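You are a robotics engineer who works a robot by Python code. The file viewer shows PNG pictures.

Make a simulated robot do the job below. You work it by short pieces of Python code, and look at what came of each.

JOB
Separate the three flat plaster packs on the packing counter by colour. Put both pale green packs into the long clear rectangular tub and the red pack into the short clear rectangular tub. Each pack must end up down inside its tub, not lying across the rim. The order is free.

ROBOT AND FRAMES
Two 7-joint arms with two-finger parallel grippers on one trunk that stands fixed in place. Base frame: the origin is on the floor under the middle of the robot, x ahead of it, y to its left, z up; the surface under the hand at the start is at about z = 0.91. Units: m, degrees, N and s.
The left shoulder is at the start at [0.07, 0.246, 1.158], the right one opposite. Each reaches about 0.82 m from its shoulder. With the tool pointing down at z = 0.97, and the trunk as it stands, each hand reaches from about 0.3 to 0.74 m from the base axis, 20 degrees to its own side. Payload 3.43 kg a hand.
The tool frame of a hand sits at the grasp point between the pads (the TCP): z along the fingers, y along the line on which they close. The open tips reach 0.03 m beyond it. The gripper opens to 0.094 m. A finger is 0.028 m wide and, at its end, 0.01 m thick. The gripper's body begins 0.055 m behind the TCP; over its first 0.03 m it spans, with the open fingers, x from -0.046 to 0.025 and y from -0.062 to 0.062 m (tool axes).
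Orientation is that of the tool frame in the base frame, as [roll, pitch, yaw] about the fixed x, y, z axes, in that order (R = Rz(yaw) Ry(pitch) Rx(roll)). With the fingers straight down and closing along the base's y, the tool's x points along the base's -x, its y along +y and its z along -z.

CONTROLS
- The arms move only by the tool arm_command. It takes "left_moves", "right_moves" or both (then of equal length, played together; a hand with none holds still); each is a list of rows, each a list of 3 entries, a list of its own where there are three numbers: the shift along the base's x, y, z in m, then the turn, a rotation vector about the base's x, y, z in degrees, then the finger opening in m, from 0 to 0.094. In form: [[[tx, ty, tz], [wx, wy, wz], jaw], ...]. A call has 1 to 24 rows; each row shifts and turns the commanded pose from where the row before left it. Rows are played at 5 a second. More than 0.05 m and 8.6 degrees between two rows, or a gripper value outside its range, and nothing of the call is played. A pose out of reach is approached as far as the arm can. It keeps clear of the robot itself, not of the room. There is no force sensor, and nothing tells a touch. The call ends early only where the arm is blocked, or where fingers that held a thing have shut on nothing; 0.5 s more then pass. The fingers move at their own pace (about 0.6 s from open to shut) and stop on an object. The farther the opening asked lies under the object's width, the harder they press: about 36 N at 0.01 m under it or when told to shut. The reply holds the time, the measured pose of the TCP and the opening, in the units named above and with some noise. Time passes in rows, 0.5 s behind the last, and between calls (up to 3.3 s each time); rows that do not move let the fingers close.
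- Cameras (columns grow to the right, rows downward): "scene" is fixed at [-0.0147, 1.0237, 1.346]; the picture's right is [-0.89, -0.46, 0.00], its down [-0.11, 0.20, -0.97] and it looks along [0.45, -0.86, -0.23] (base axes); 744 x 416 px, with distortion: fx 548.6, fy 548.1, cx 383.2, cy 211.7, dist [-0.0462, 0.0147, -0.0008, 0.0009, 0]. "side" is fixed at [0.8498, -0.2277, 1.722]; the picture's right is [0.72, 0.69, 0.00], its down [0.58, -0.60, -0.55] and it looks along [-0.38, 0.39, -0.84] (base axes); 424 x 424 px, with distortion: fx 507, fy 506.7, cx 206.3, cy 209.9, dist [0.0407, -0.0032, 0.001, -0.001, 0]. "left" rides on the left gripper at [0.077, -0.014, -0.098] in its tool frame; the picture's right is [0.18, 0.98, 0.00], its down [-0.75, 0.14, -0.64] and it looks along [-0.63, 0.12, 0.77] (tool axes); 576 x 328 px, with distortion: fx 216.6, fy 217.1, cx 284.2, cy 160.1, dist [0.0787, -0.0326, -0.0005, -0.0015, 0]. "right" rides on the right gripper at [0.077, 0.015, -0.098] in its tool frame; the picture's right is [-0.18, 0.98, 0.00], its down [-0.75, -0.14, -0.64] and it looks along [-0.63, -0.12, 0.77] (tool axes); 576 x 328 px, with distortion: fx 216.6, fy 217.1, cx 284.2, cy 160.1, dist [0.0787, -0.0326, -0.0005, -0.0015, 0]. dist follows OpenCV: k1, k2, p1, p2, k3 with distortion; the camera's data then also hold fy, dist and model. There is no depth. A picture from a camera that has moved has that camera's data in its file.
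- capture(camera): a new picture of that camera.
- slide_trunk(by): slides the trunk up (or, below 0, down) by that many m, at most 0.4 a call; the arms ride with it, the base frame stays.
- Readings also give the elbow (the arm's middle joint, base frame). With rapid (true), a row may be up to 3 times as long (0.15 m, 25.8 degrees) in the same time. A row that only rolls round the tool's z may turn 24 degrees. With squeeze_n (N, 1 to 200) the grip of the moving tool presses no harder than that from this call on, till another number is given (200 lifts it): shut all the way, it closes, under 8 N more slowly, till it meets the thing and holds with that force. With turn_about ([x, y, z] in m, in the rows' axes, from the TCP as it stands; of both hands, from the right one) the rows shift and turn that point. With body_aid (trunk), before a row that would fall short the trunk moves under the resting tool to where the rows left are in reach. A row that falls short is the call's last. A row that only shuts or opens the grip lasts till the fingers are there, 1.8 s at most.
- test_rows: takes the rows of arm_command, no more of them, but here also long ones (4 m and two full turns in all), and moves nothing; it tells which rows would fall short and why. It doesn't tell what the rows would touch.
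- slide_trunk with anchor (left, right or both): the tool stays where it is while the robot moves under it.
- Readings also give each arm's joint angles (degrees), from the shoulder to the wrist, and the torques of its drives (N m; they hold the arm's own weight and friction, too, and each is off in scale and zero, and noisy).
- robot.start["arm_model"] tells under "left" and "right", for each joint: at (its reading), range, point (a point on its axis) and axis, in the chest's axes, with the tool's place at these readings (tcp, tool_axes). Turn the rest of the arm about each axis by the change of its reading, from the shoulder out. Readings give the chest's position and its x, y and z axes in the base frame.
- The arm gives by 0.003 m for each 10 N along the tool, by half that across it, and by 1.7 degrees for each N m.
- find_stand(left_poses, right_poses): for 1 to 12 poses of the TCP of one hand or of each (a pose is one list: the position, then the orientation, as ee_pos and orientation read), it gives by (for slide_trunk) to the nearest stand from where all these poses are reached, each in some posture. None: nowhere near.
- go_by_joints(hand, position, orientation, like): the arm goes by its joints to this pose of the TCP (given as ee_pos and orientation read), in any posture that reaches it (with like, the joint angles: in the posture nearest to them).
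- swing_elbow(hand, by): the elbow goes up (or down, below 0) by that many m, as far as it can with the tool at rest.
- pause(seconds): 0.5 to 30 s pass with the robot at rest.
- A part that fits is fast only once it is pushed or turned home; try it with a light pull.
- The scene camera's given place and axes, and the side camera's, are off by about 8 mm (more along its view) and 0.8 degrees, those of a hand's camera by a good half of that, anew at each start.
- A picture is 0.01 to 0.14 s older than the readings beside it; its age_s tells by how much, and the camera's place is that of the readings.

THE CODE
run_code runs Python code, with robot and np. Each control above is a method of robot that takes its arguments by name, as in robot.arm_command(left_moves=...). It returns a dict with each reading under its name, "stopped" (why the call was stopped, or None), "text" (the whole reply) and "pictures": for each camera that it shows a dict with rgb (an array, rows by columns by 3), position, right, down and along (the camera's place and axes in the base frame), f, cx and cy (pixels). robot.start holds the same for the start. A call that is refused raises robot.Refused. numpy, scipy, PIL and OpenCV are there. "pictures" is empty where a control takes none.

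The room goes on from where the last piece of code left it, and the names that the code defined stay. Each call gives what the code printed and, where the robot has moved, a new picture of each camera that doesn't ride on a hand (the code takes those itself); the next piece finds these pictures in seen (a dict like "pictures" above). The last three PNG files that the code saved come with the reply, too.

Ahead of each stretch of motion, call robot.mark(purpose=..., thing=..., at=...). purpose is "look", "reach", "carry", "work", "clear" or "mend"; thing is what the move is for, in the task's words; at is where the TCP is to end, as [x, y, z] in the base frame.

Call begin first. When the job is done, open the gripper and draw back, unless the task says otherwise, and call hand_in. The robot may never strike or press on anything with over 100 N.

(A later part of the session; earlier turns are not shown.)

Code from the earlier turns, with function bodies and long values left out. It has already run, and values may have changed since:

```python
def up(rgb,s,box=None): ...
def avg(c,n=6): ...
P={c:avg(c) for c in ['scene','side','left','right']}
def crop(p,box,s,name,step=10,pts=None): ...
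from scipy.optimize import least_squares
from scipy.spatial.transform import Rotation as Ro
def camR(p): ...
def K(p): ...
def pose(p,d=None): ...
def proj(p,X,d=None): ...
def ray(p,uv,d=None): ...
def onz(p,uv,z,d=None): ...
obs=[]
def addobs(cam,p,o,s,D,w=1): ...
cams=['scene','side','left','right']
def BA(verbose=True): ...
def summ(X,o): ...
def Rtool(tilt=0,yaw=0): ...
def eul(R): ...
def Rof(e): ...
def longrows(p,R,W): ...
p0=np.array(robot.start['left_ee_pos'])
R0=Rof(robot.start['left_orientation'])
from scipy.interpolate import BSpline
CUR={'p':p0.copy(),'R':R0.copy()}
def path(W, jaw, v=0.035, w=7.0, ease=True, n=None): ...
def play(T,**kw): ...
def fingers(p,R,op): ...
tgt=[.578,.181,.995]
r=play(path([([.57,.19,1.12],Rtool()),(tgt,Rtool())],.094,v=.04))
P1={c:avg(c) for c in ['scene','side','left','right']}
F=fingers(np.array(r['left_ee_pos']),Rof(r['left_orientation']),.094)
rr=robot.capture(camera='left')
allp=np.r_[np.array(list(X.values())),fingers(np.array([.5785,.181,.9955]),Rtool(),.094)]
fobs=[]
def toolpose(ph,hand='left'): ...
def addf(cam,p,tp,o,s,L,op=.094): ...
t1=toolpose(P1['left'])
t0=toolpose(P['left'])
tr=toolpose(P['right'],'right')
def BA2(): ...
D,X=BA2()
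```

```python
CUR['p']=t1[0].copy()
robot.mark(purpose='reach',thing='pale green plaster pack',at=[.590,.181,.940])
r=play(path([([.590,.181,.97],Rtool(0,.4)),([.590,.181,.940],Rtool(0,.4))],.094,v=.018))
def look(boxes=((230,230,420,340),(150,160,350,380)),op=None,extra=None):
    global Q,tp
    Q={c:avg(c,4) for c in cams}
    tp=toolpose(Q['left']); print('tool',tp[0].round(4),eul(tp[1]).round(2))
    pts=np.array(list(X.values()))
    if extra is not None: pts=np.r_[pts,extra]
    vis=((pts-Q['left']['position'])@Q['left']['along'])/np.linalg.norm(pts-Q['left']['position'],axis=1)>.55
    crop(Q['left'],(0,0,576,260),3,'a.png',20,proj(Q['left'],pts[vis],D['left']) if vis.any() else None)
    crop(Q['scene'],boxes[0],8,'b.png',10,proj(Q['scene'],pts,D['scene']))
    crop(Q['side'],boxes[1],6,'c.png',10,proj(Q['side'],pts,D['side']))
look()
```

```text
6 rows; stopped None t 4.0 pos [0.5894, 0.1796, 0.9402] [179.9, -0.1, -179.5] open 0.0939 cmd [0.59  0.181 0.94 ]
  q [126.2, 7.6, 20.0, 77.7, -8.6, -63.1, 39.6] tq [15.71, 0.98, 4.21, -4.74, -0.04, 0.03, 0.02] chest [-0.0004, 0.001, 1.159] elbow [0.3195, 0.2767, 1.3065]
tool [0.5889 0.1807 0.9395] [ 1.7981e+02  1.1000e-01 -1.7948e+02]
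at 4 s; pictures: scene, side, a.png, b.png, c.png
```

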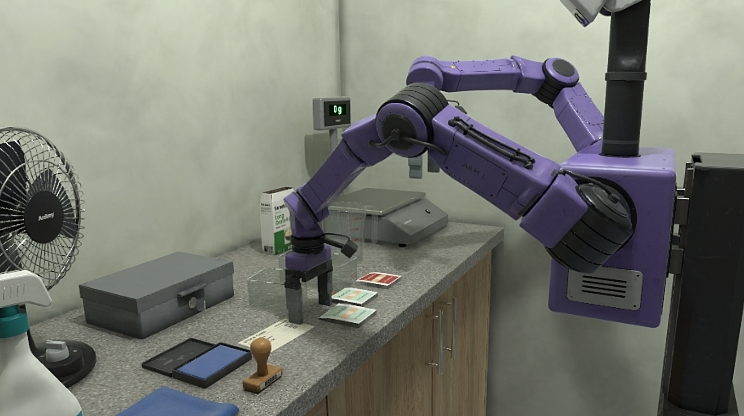

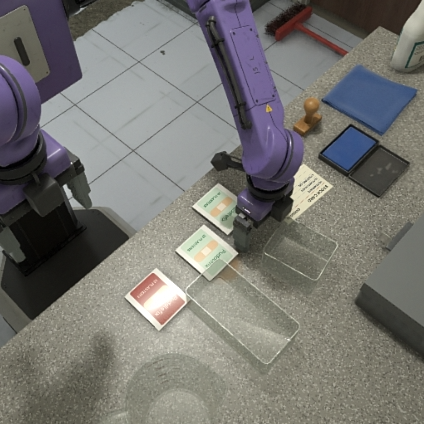

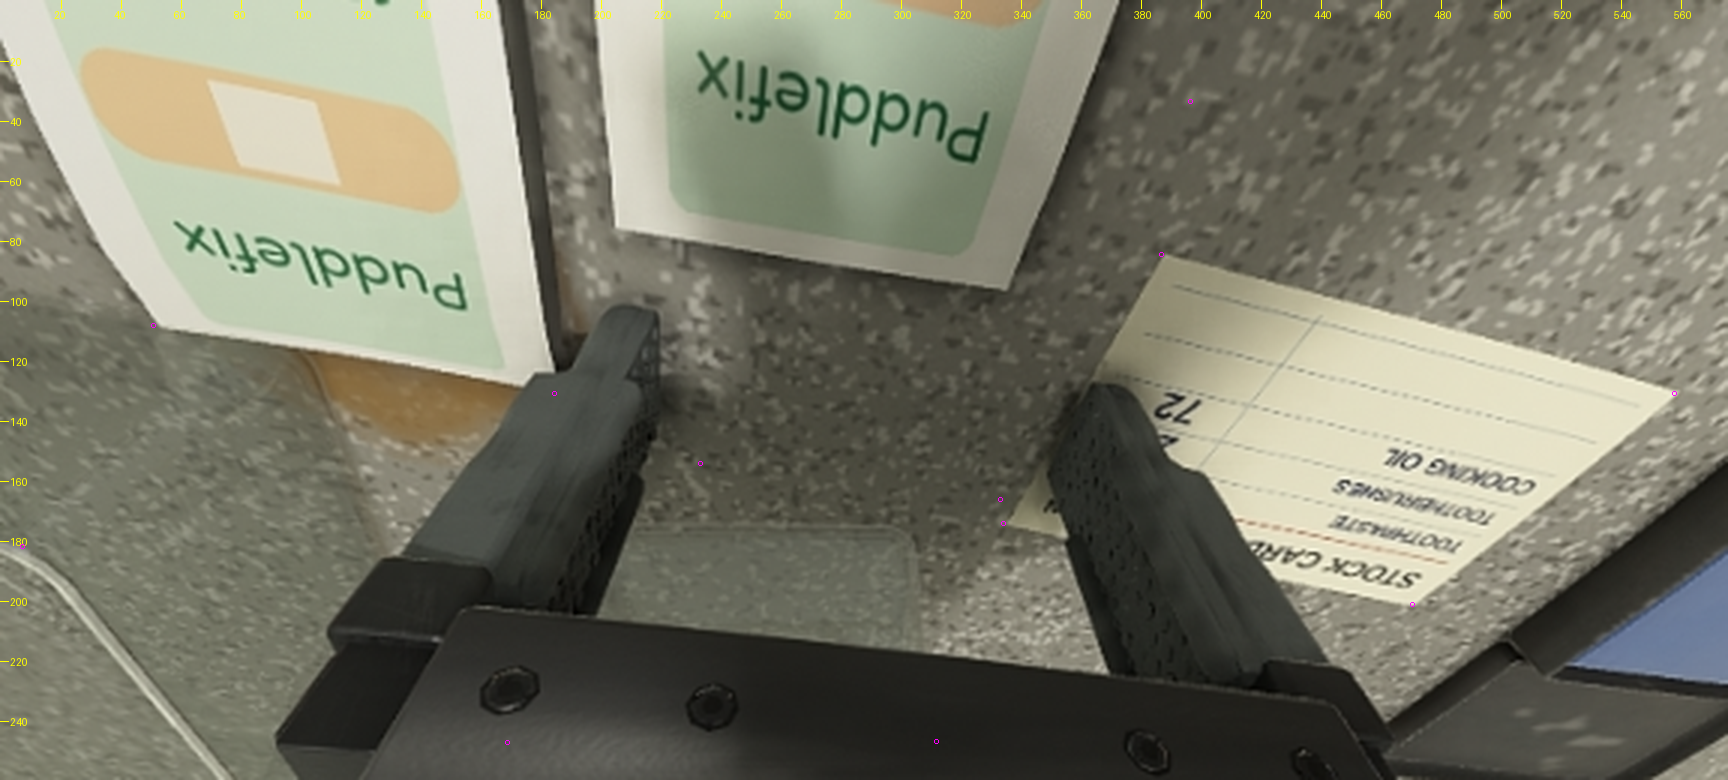

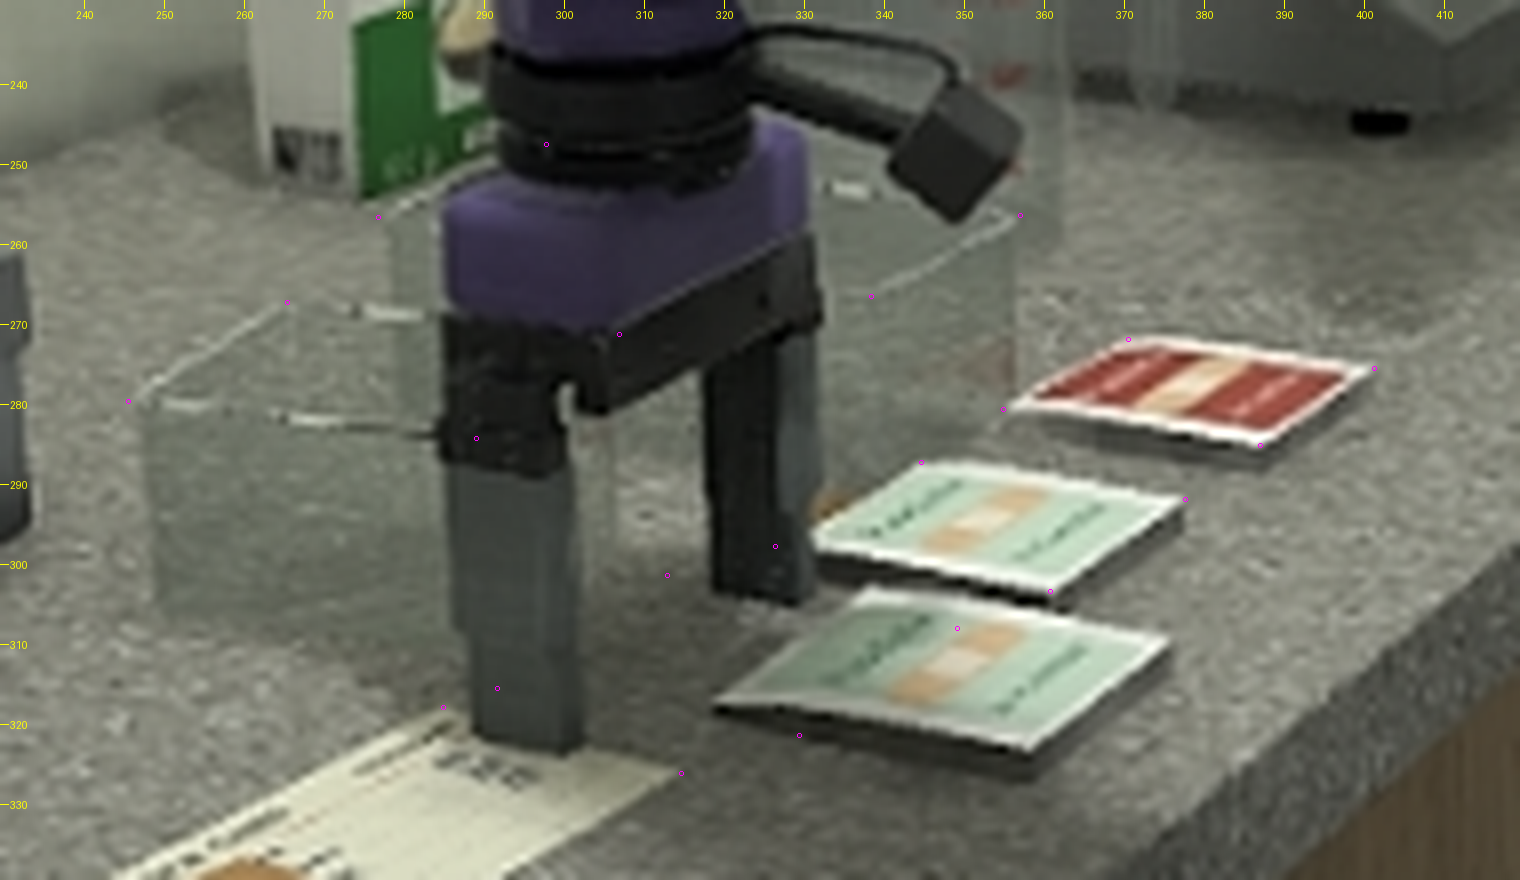

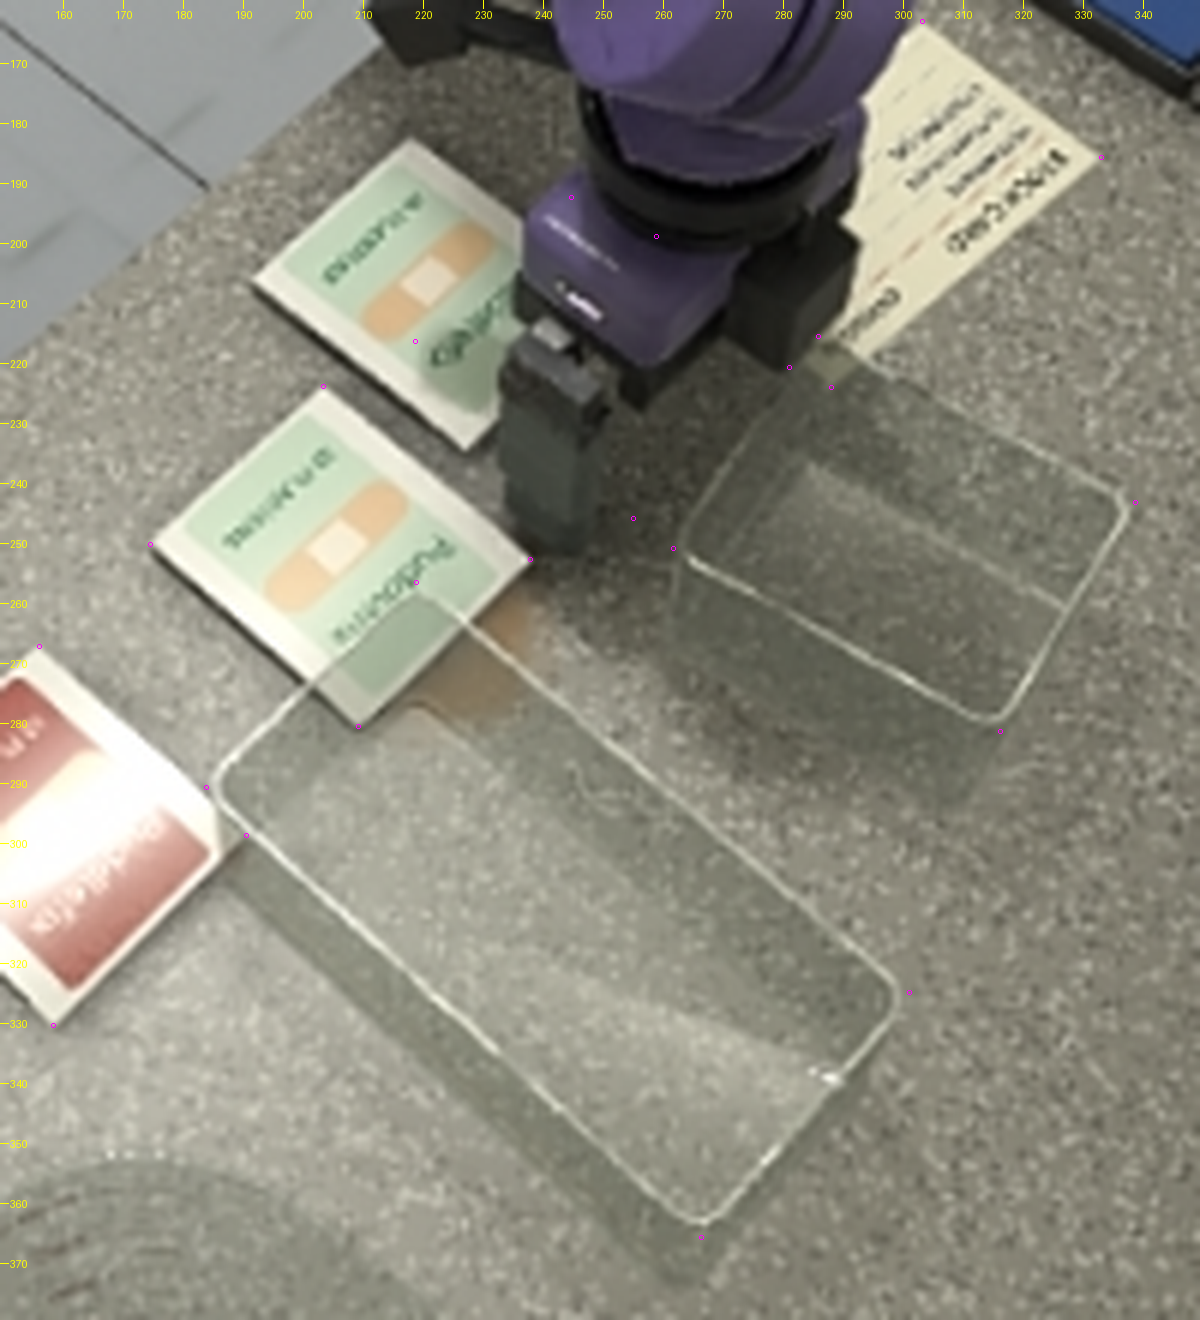

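```python
addobs('left',Q['left'],(0,0),3,dict(Dfr=(615,228),Dfl=(1008,291),Afr=(161,327),Cnr=(1164,253),Cnl=(1675,390),Cfr=(1005,523),Cfl=(1413,604)))
addobs('scene',Q['scene'],(230,230),8,dict(Dfr=(868,586),Dfl=(708,703),Dnr=(1173,639),Dnl=(1030,753)))
addobs('side',Q['side'],(150,160),6,dict(Dnr=(250,279),Dnl=(411,138),Dfr=(465,451)))
addf('scene',Q['scene'],tp,(230,230),8,[(-1,-1,0,(712,592)),(1,-1,0,(799,607)),(-1,1,1,(473,737)),(1,1,1,(568,756))])
D,X=BA2()
for o in 'RADLSC': summ(X,o)
look()
```

```text
scene [ 10.4  -5.  -12.5] [-0.26  0.23 -0.64]
side [-0.9  2.9  4.5] [ 0.61  0.1  -0.22]
left [-2.8 -3.1 -0.7] [ 0.22  0.03 -0.11]
right [ 1.   0.8 -3.2] [-0.22 -0.38 -0.12]
finger [0.0133 0.0301 0.0095] rms 0.591390311950456 [ 2.5 -0.6  2.1  2.2 -0.8 -0.2 -1.  -0.2  0.4  0.2 -0.2  0.1  0.9 -0.4
 -0.5  0.1 -0.3  0.8 -0.5 -0.2  0.3 -0.1  0.1 -0.6  0.4 -0.4  0.4 -0.9
  0.6 -0.4 -0.  -0.8 -0.1 -0.   0.4 -0.2  0.2 -0.1 -0.3  0.6  0.3 -0.3
 -0.1  0.2  0.8 -0.4 -0.4 -0. ]
Afl [0.5971 0.1126 0.9151]; Afr [0.5971 0.0388 0.9138]; Anl [0.5121 0.1122 0.9175]; Anr [0.5126 0.0378 0.917 ]; Bfl [0.6097 0.2185 0.9131]; Bfr [0.6102 0.1437 0.9159]; Bnl [0.5209 0.2172 0.9177]; Bnr [0.5214 0.1434 0.9174]; Cfl [0.6305 0.3529 0.908 ]; Cfr [0.622  0.2247 0.908 ]; Cnl [0.5545 0.3568 0.9084]; Cnr [0.5464 0.2301 0.908 ]; Dfl [0.5573 0.2015 0.9125]; Dfr [0.5585 0.1268 0.9158]; Dnl [0.4674 0.1995 0.9169]; Dnr [0.4686 0.1249 0.9175]; Lfl [0.7659 0.0635 0.9702]; Lfr [ 0.7671 -0.02    0.97  ]; Lnl [0.5964 0.062  0.9705]; Lnr [ 0.5975 -0.0203  0.9702]; Rfl [ 0.5972 -0.0074  0.9147]; Rfr [ 0.5972 -0.0819  0.913 ]; Rnl [ 0.5133 -0.0081  0.9172]; Rnr [ 0.5137 -0.0821  0.9166]; Sfl [0.724  0.2188 0.9703]; Sfr [0.7392 0.137  0.9703]; Snl [0.6262 0.2003 0.9704]; Snr [0.6406 0.1188 0.9702]; 
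R c [ 0.5553 -0.0449  0.9154] len 0.0838 wid 0.0743 yaw 0.3 0.2
A c [0.5547 0.0753 0.9158] len 0.0848 wid 0.0741 yaw 0.5 0.2
D c [0.5129 0.1632 0.9157] len 0.09 wid 0.0747 yaw 1.2 0.9
L c [0.6817 0.0213 0.9702] len 0.1695 wid 0.0829 yaw 0.3 0.8
S c [0.6825 0.1687 0.9703] len 0.0998 wid 0.0829 yaw 10.6 10.3
C c [0.5884 0.2911 0.9081] len 0.076 wid 0.1277 yaw -3.5 -3.7
tool [0.5889 0.1807 0.9395] [ 1.7981e+02  1.1000e-01 -1.7948e+02]
at 4 s; pictures: a.png, b.png, c.png
```

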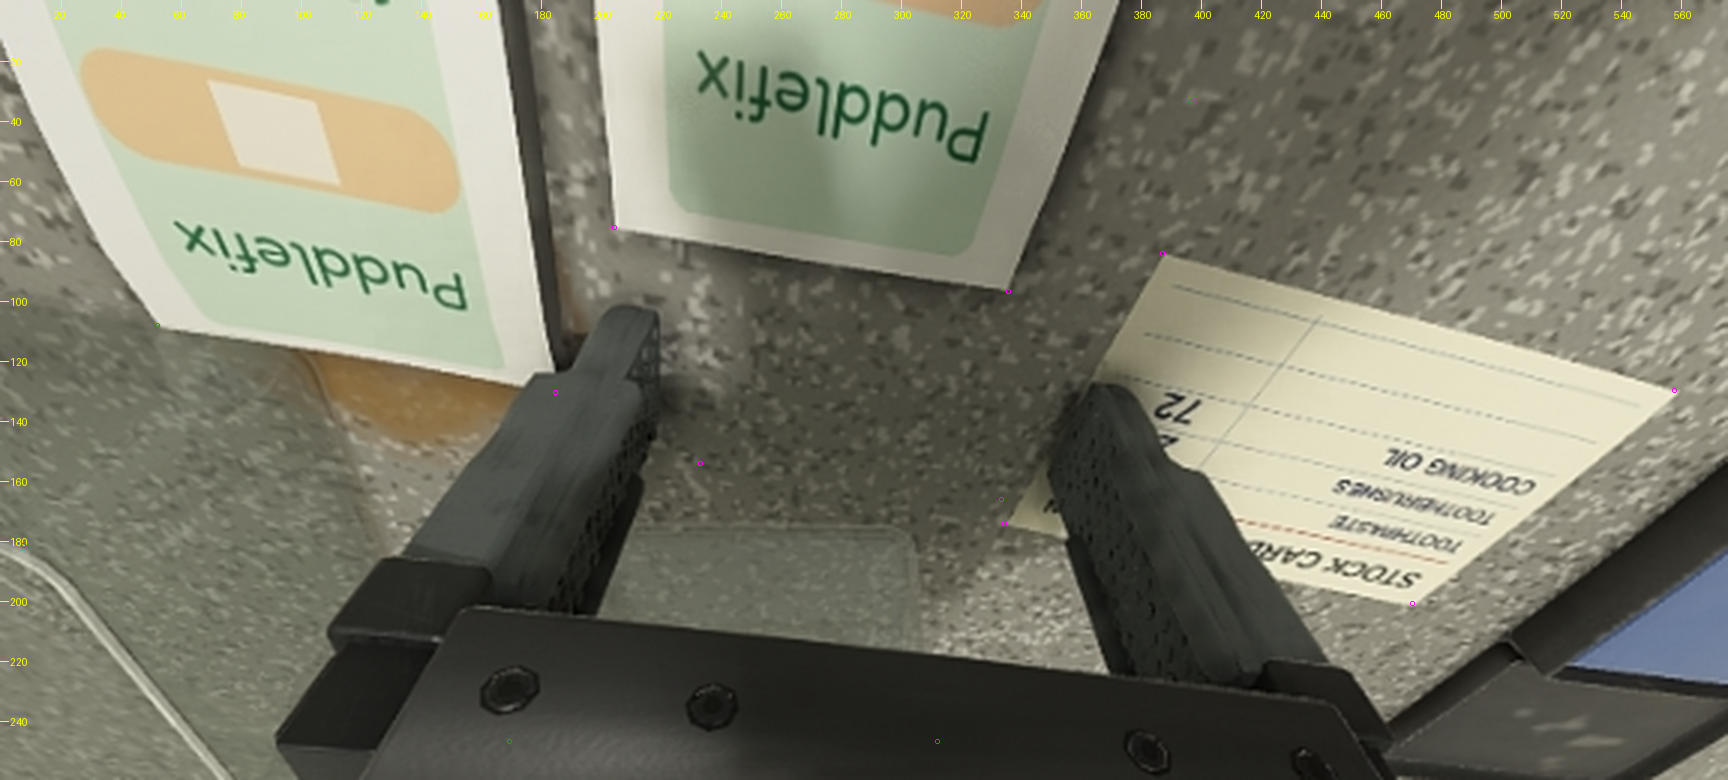

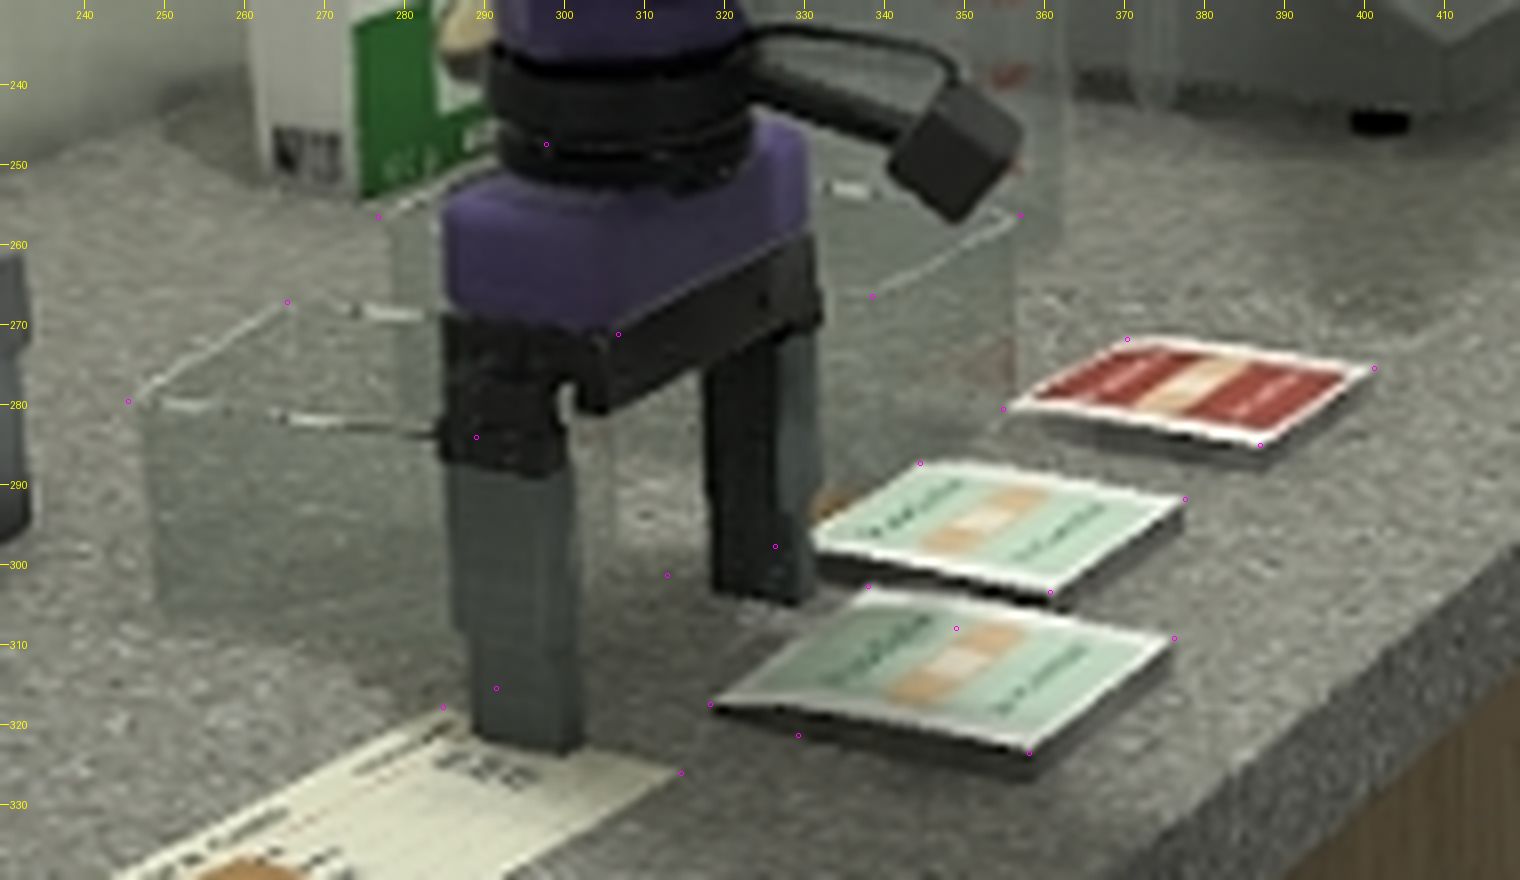

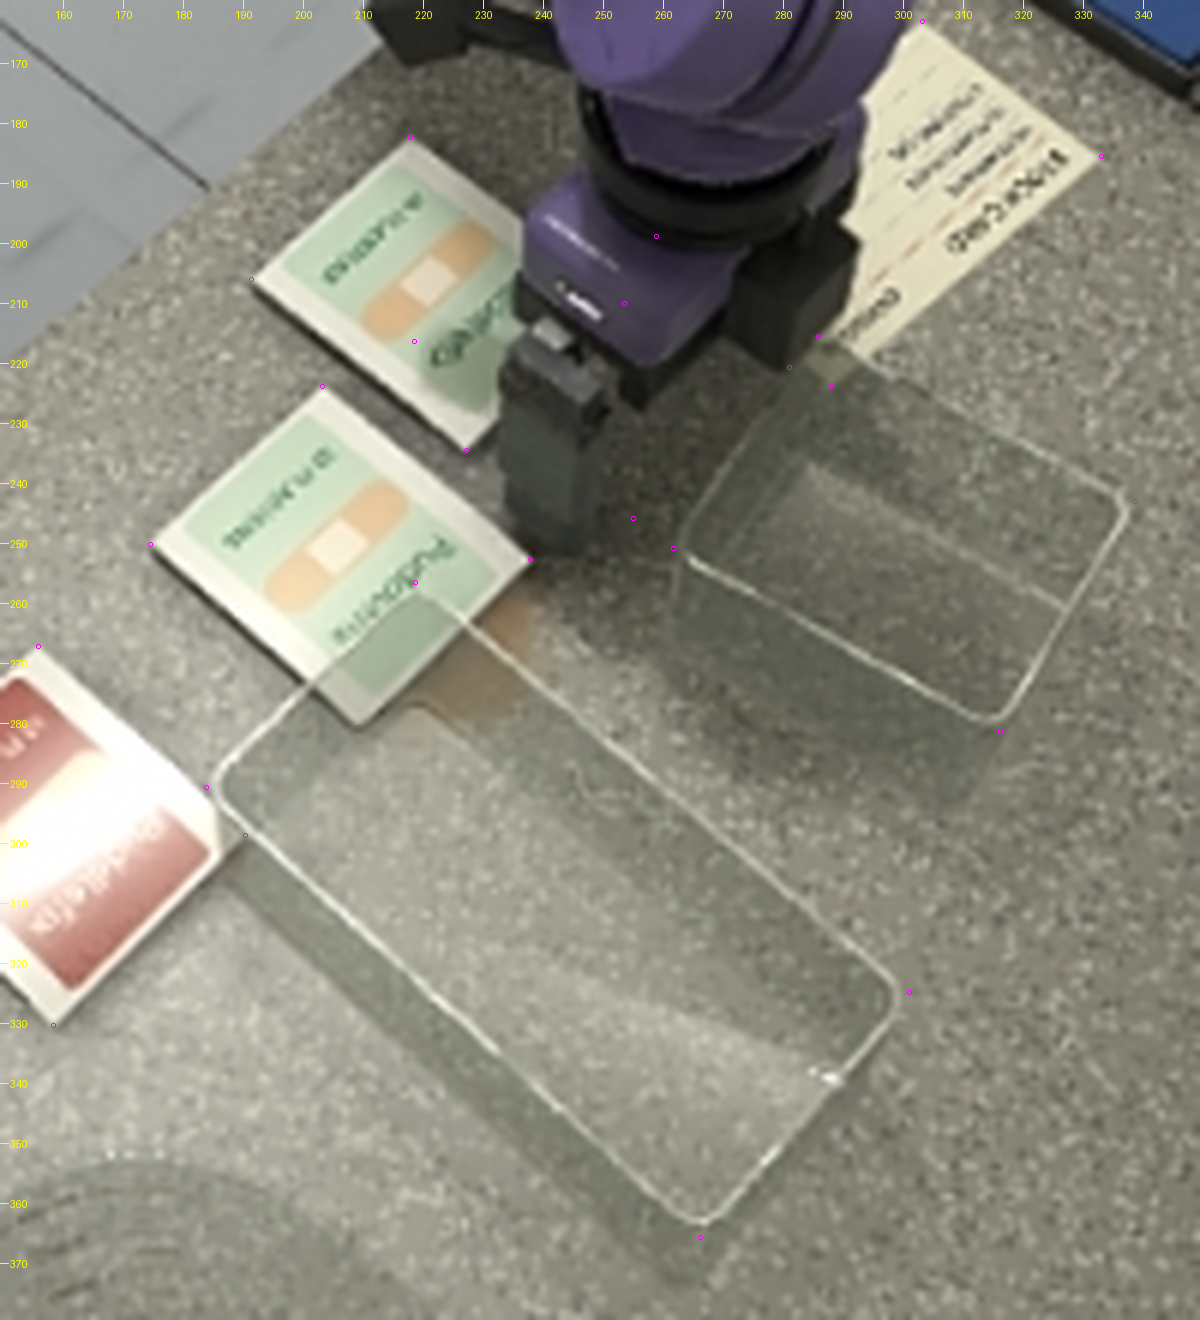

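```python
robot.mark(purpose='reach',thing='pale green plaster pack (middle one)',at=[.577,.0755,.940])
r=play(path([([.576,.181,.978],Rtool(0,.4)),([.575,.0755,.978],Rtool(0,.3)),([.5775,.0755,.9405],Rtool(0,.3))],.089,v=.028))
look()
```

```text
8 rows; stopped None t 6.1 pos [0.5754, 0.0747, 0.94] [179.9, -0.1, -179.5] open 0.089 cmd [0.5775 0.0755 0.9405]
  q [124.5, -4.0, 24.9, 73.7, -5.0, -64.5, 49.2] tq [16.37, 3.0, 3.78, -5.29, -0.1, 0.02, -0.02] chest [0.0013, -0.0011, 1.1597] elbow [0.323, 0.2145, 1.3005]
tool [0.5764 0.0747 0.9403] [ 1.7976e+02  9.0000e-02 -1.7951e+02]
at 6 s; pictures: scene, side, a.png, b.png, c.png
```

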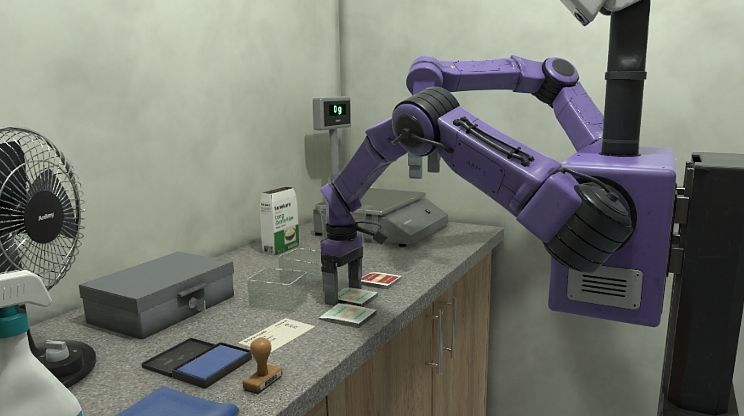

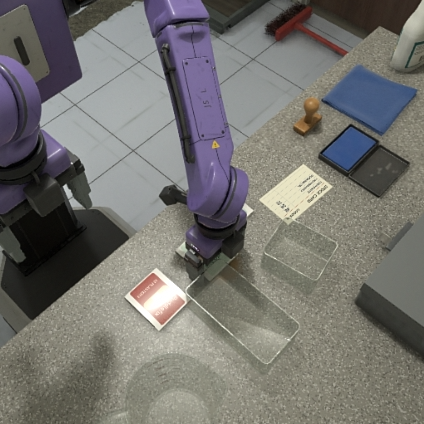

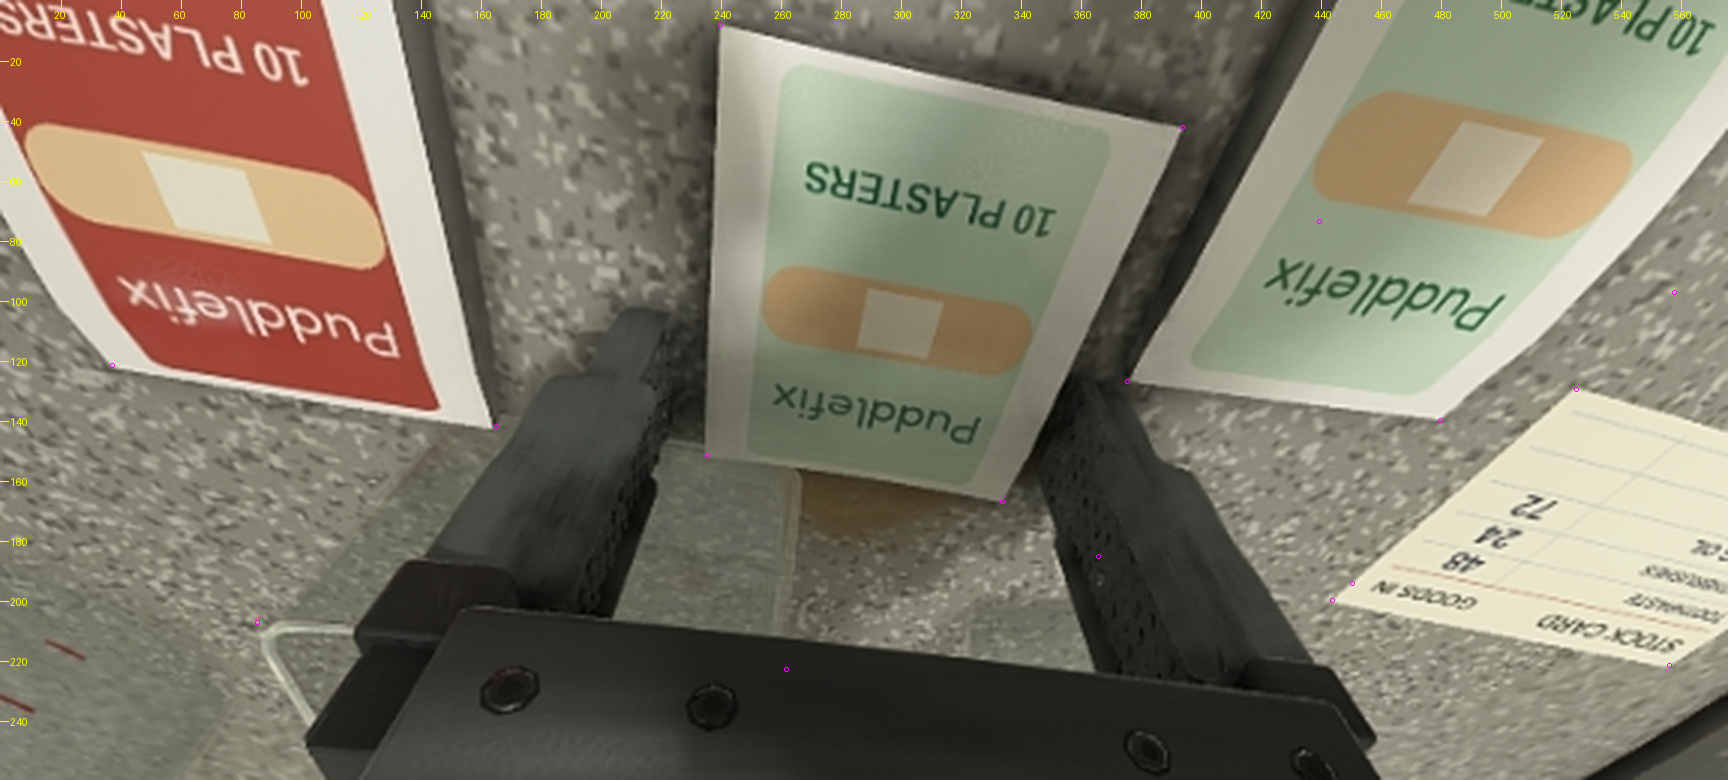

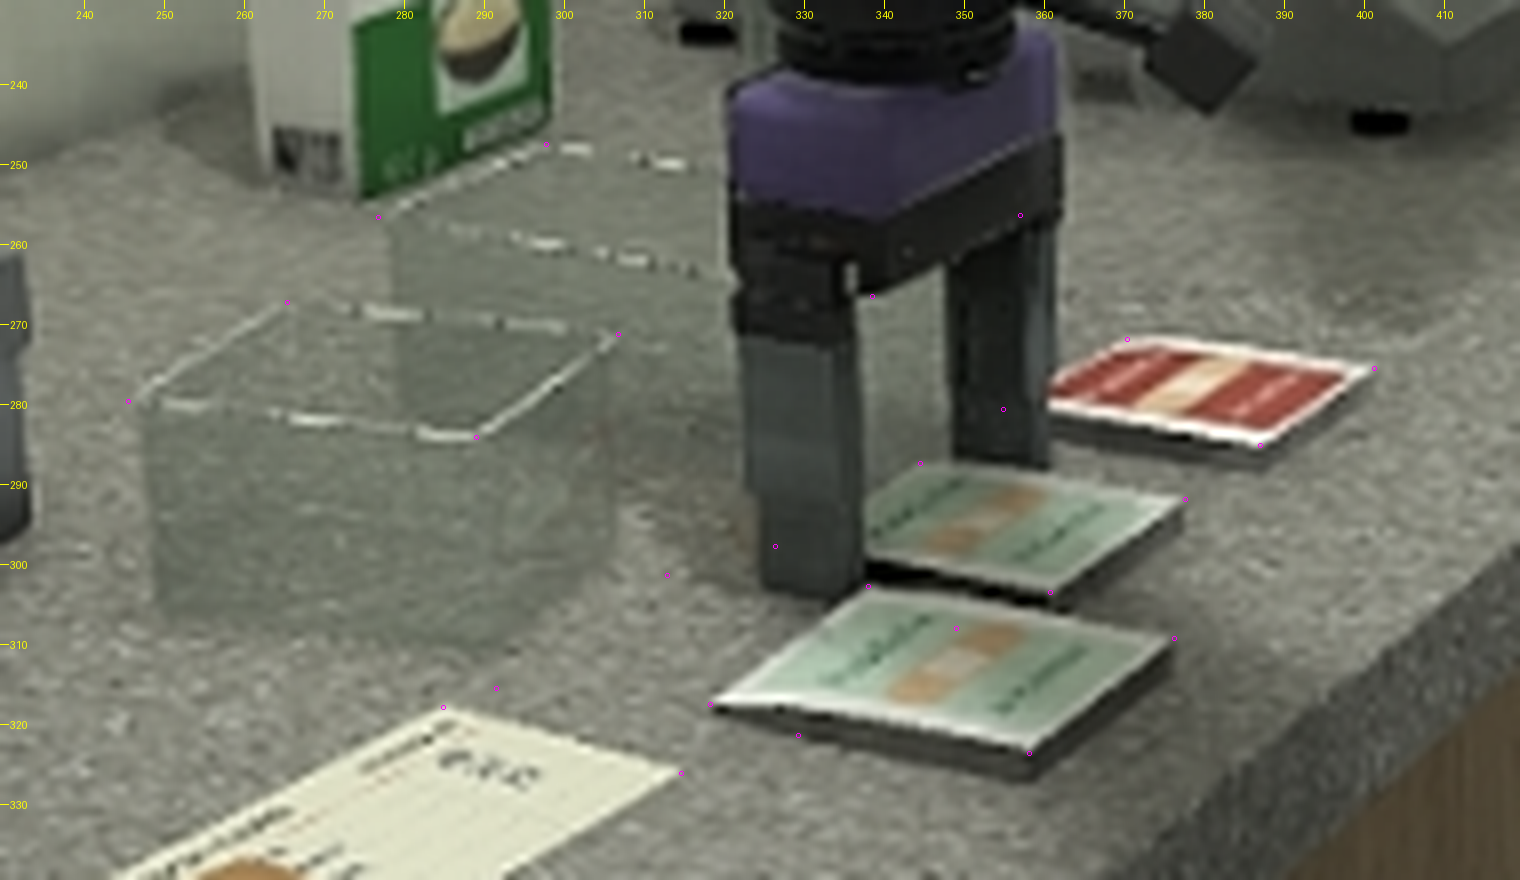

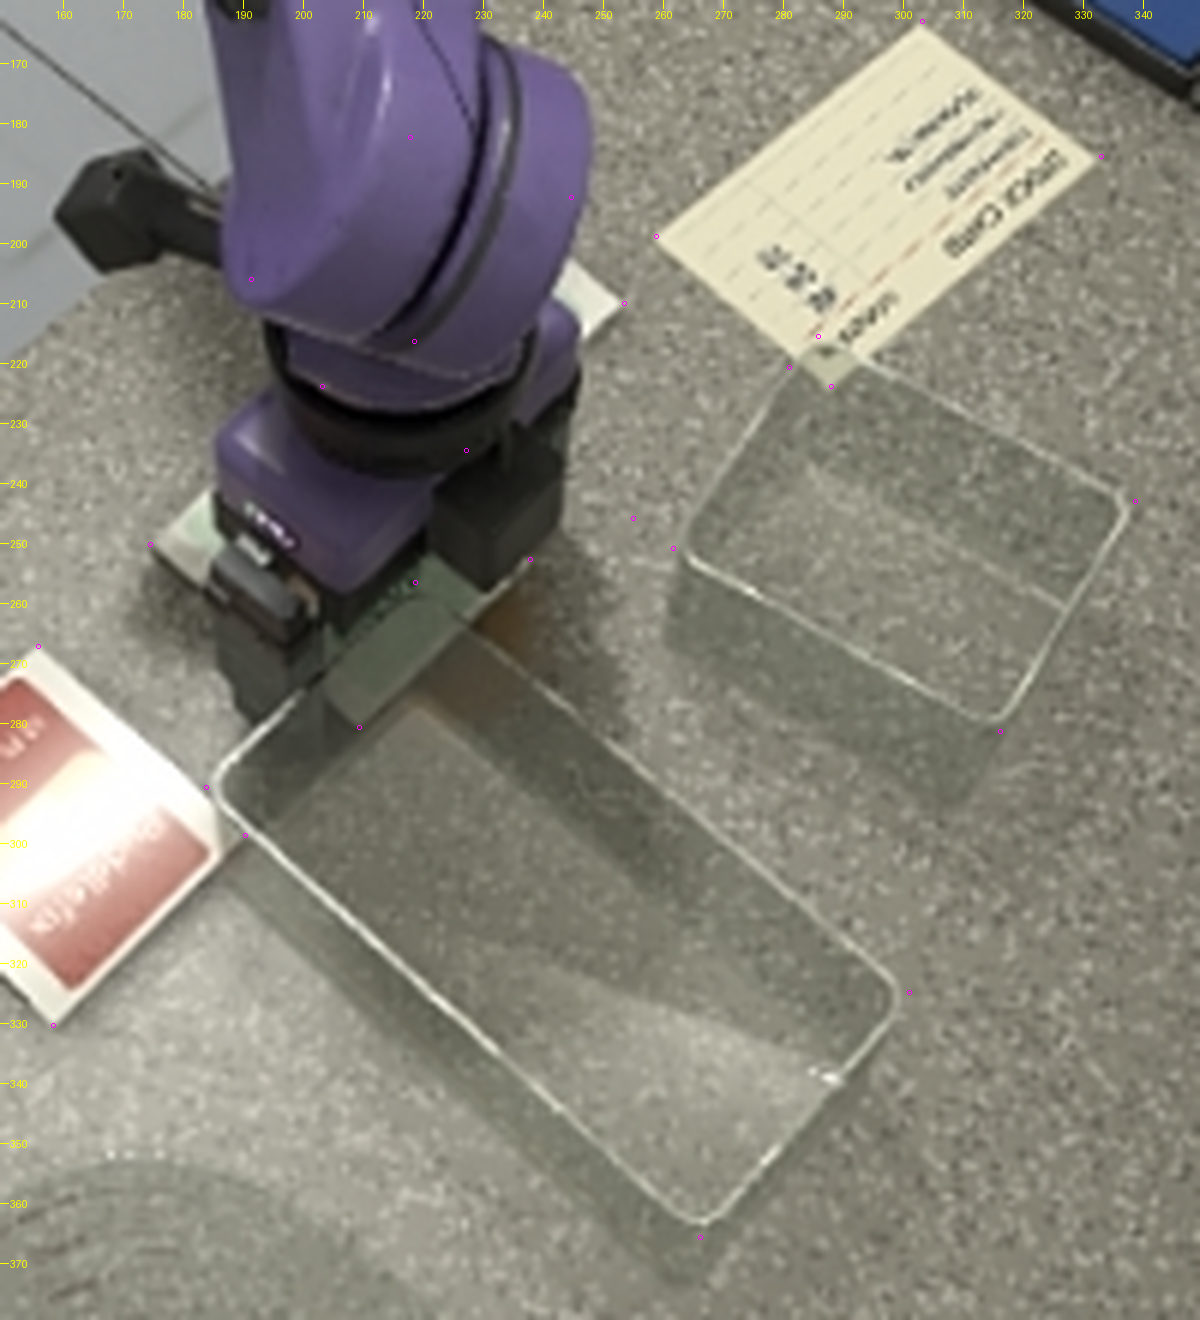

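```python
addobs('left',Q['left'],(0,0),3,dict(Anr=(721,26),Anl=(1184,127),Afr=(706,456),Afl=(1002,502),Rfr=(113,367),Rfl=(494,428),Dfr=(1129,380),Dfl=(1442,418),Cnr=(1579,390),Cfr=(1333,601),Cfl=(1668,665),Lnr=(256,627)))
r=play([(CUR['p'],CUR['R'],.055)],squeeze_n=14)
look()
```

```text
1 rows; stopped None t 7.7 pos [0.5752, 0.0751, 0.94] [179.9, -0.1, -179.5] open 0.0728 cmd [0.5775 0.0755 0.9405]
  q [124.5, -3.9, 24.9, 73.8, -5.0, -64.4, 49.1] tq [16.17, 3.28, 4.31, -5.43, -0.07, -0.06, 0.0] chest [0.0012, -0.0012, 1.1597] elbow [0.323, 0.2145, 1.3005]
tool [0.5762 0.075  0.9402] [ 1.7986e+02  8.0000e-02 -1.7953e+02]
at 8 s; pictures: scene, side, a.png, b.png, c.png
```

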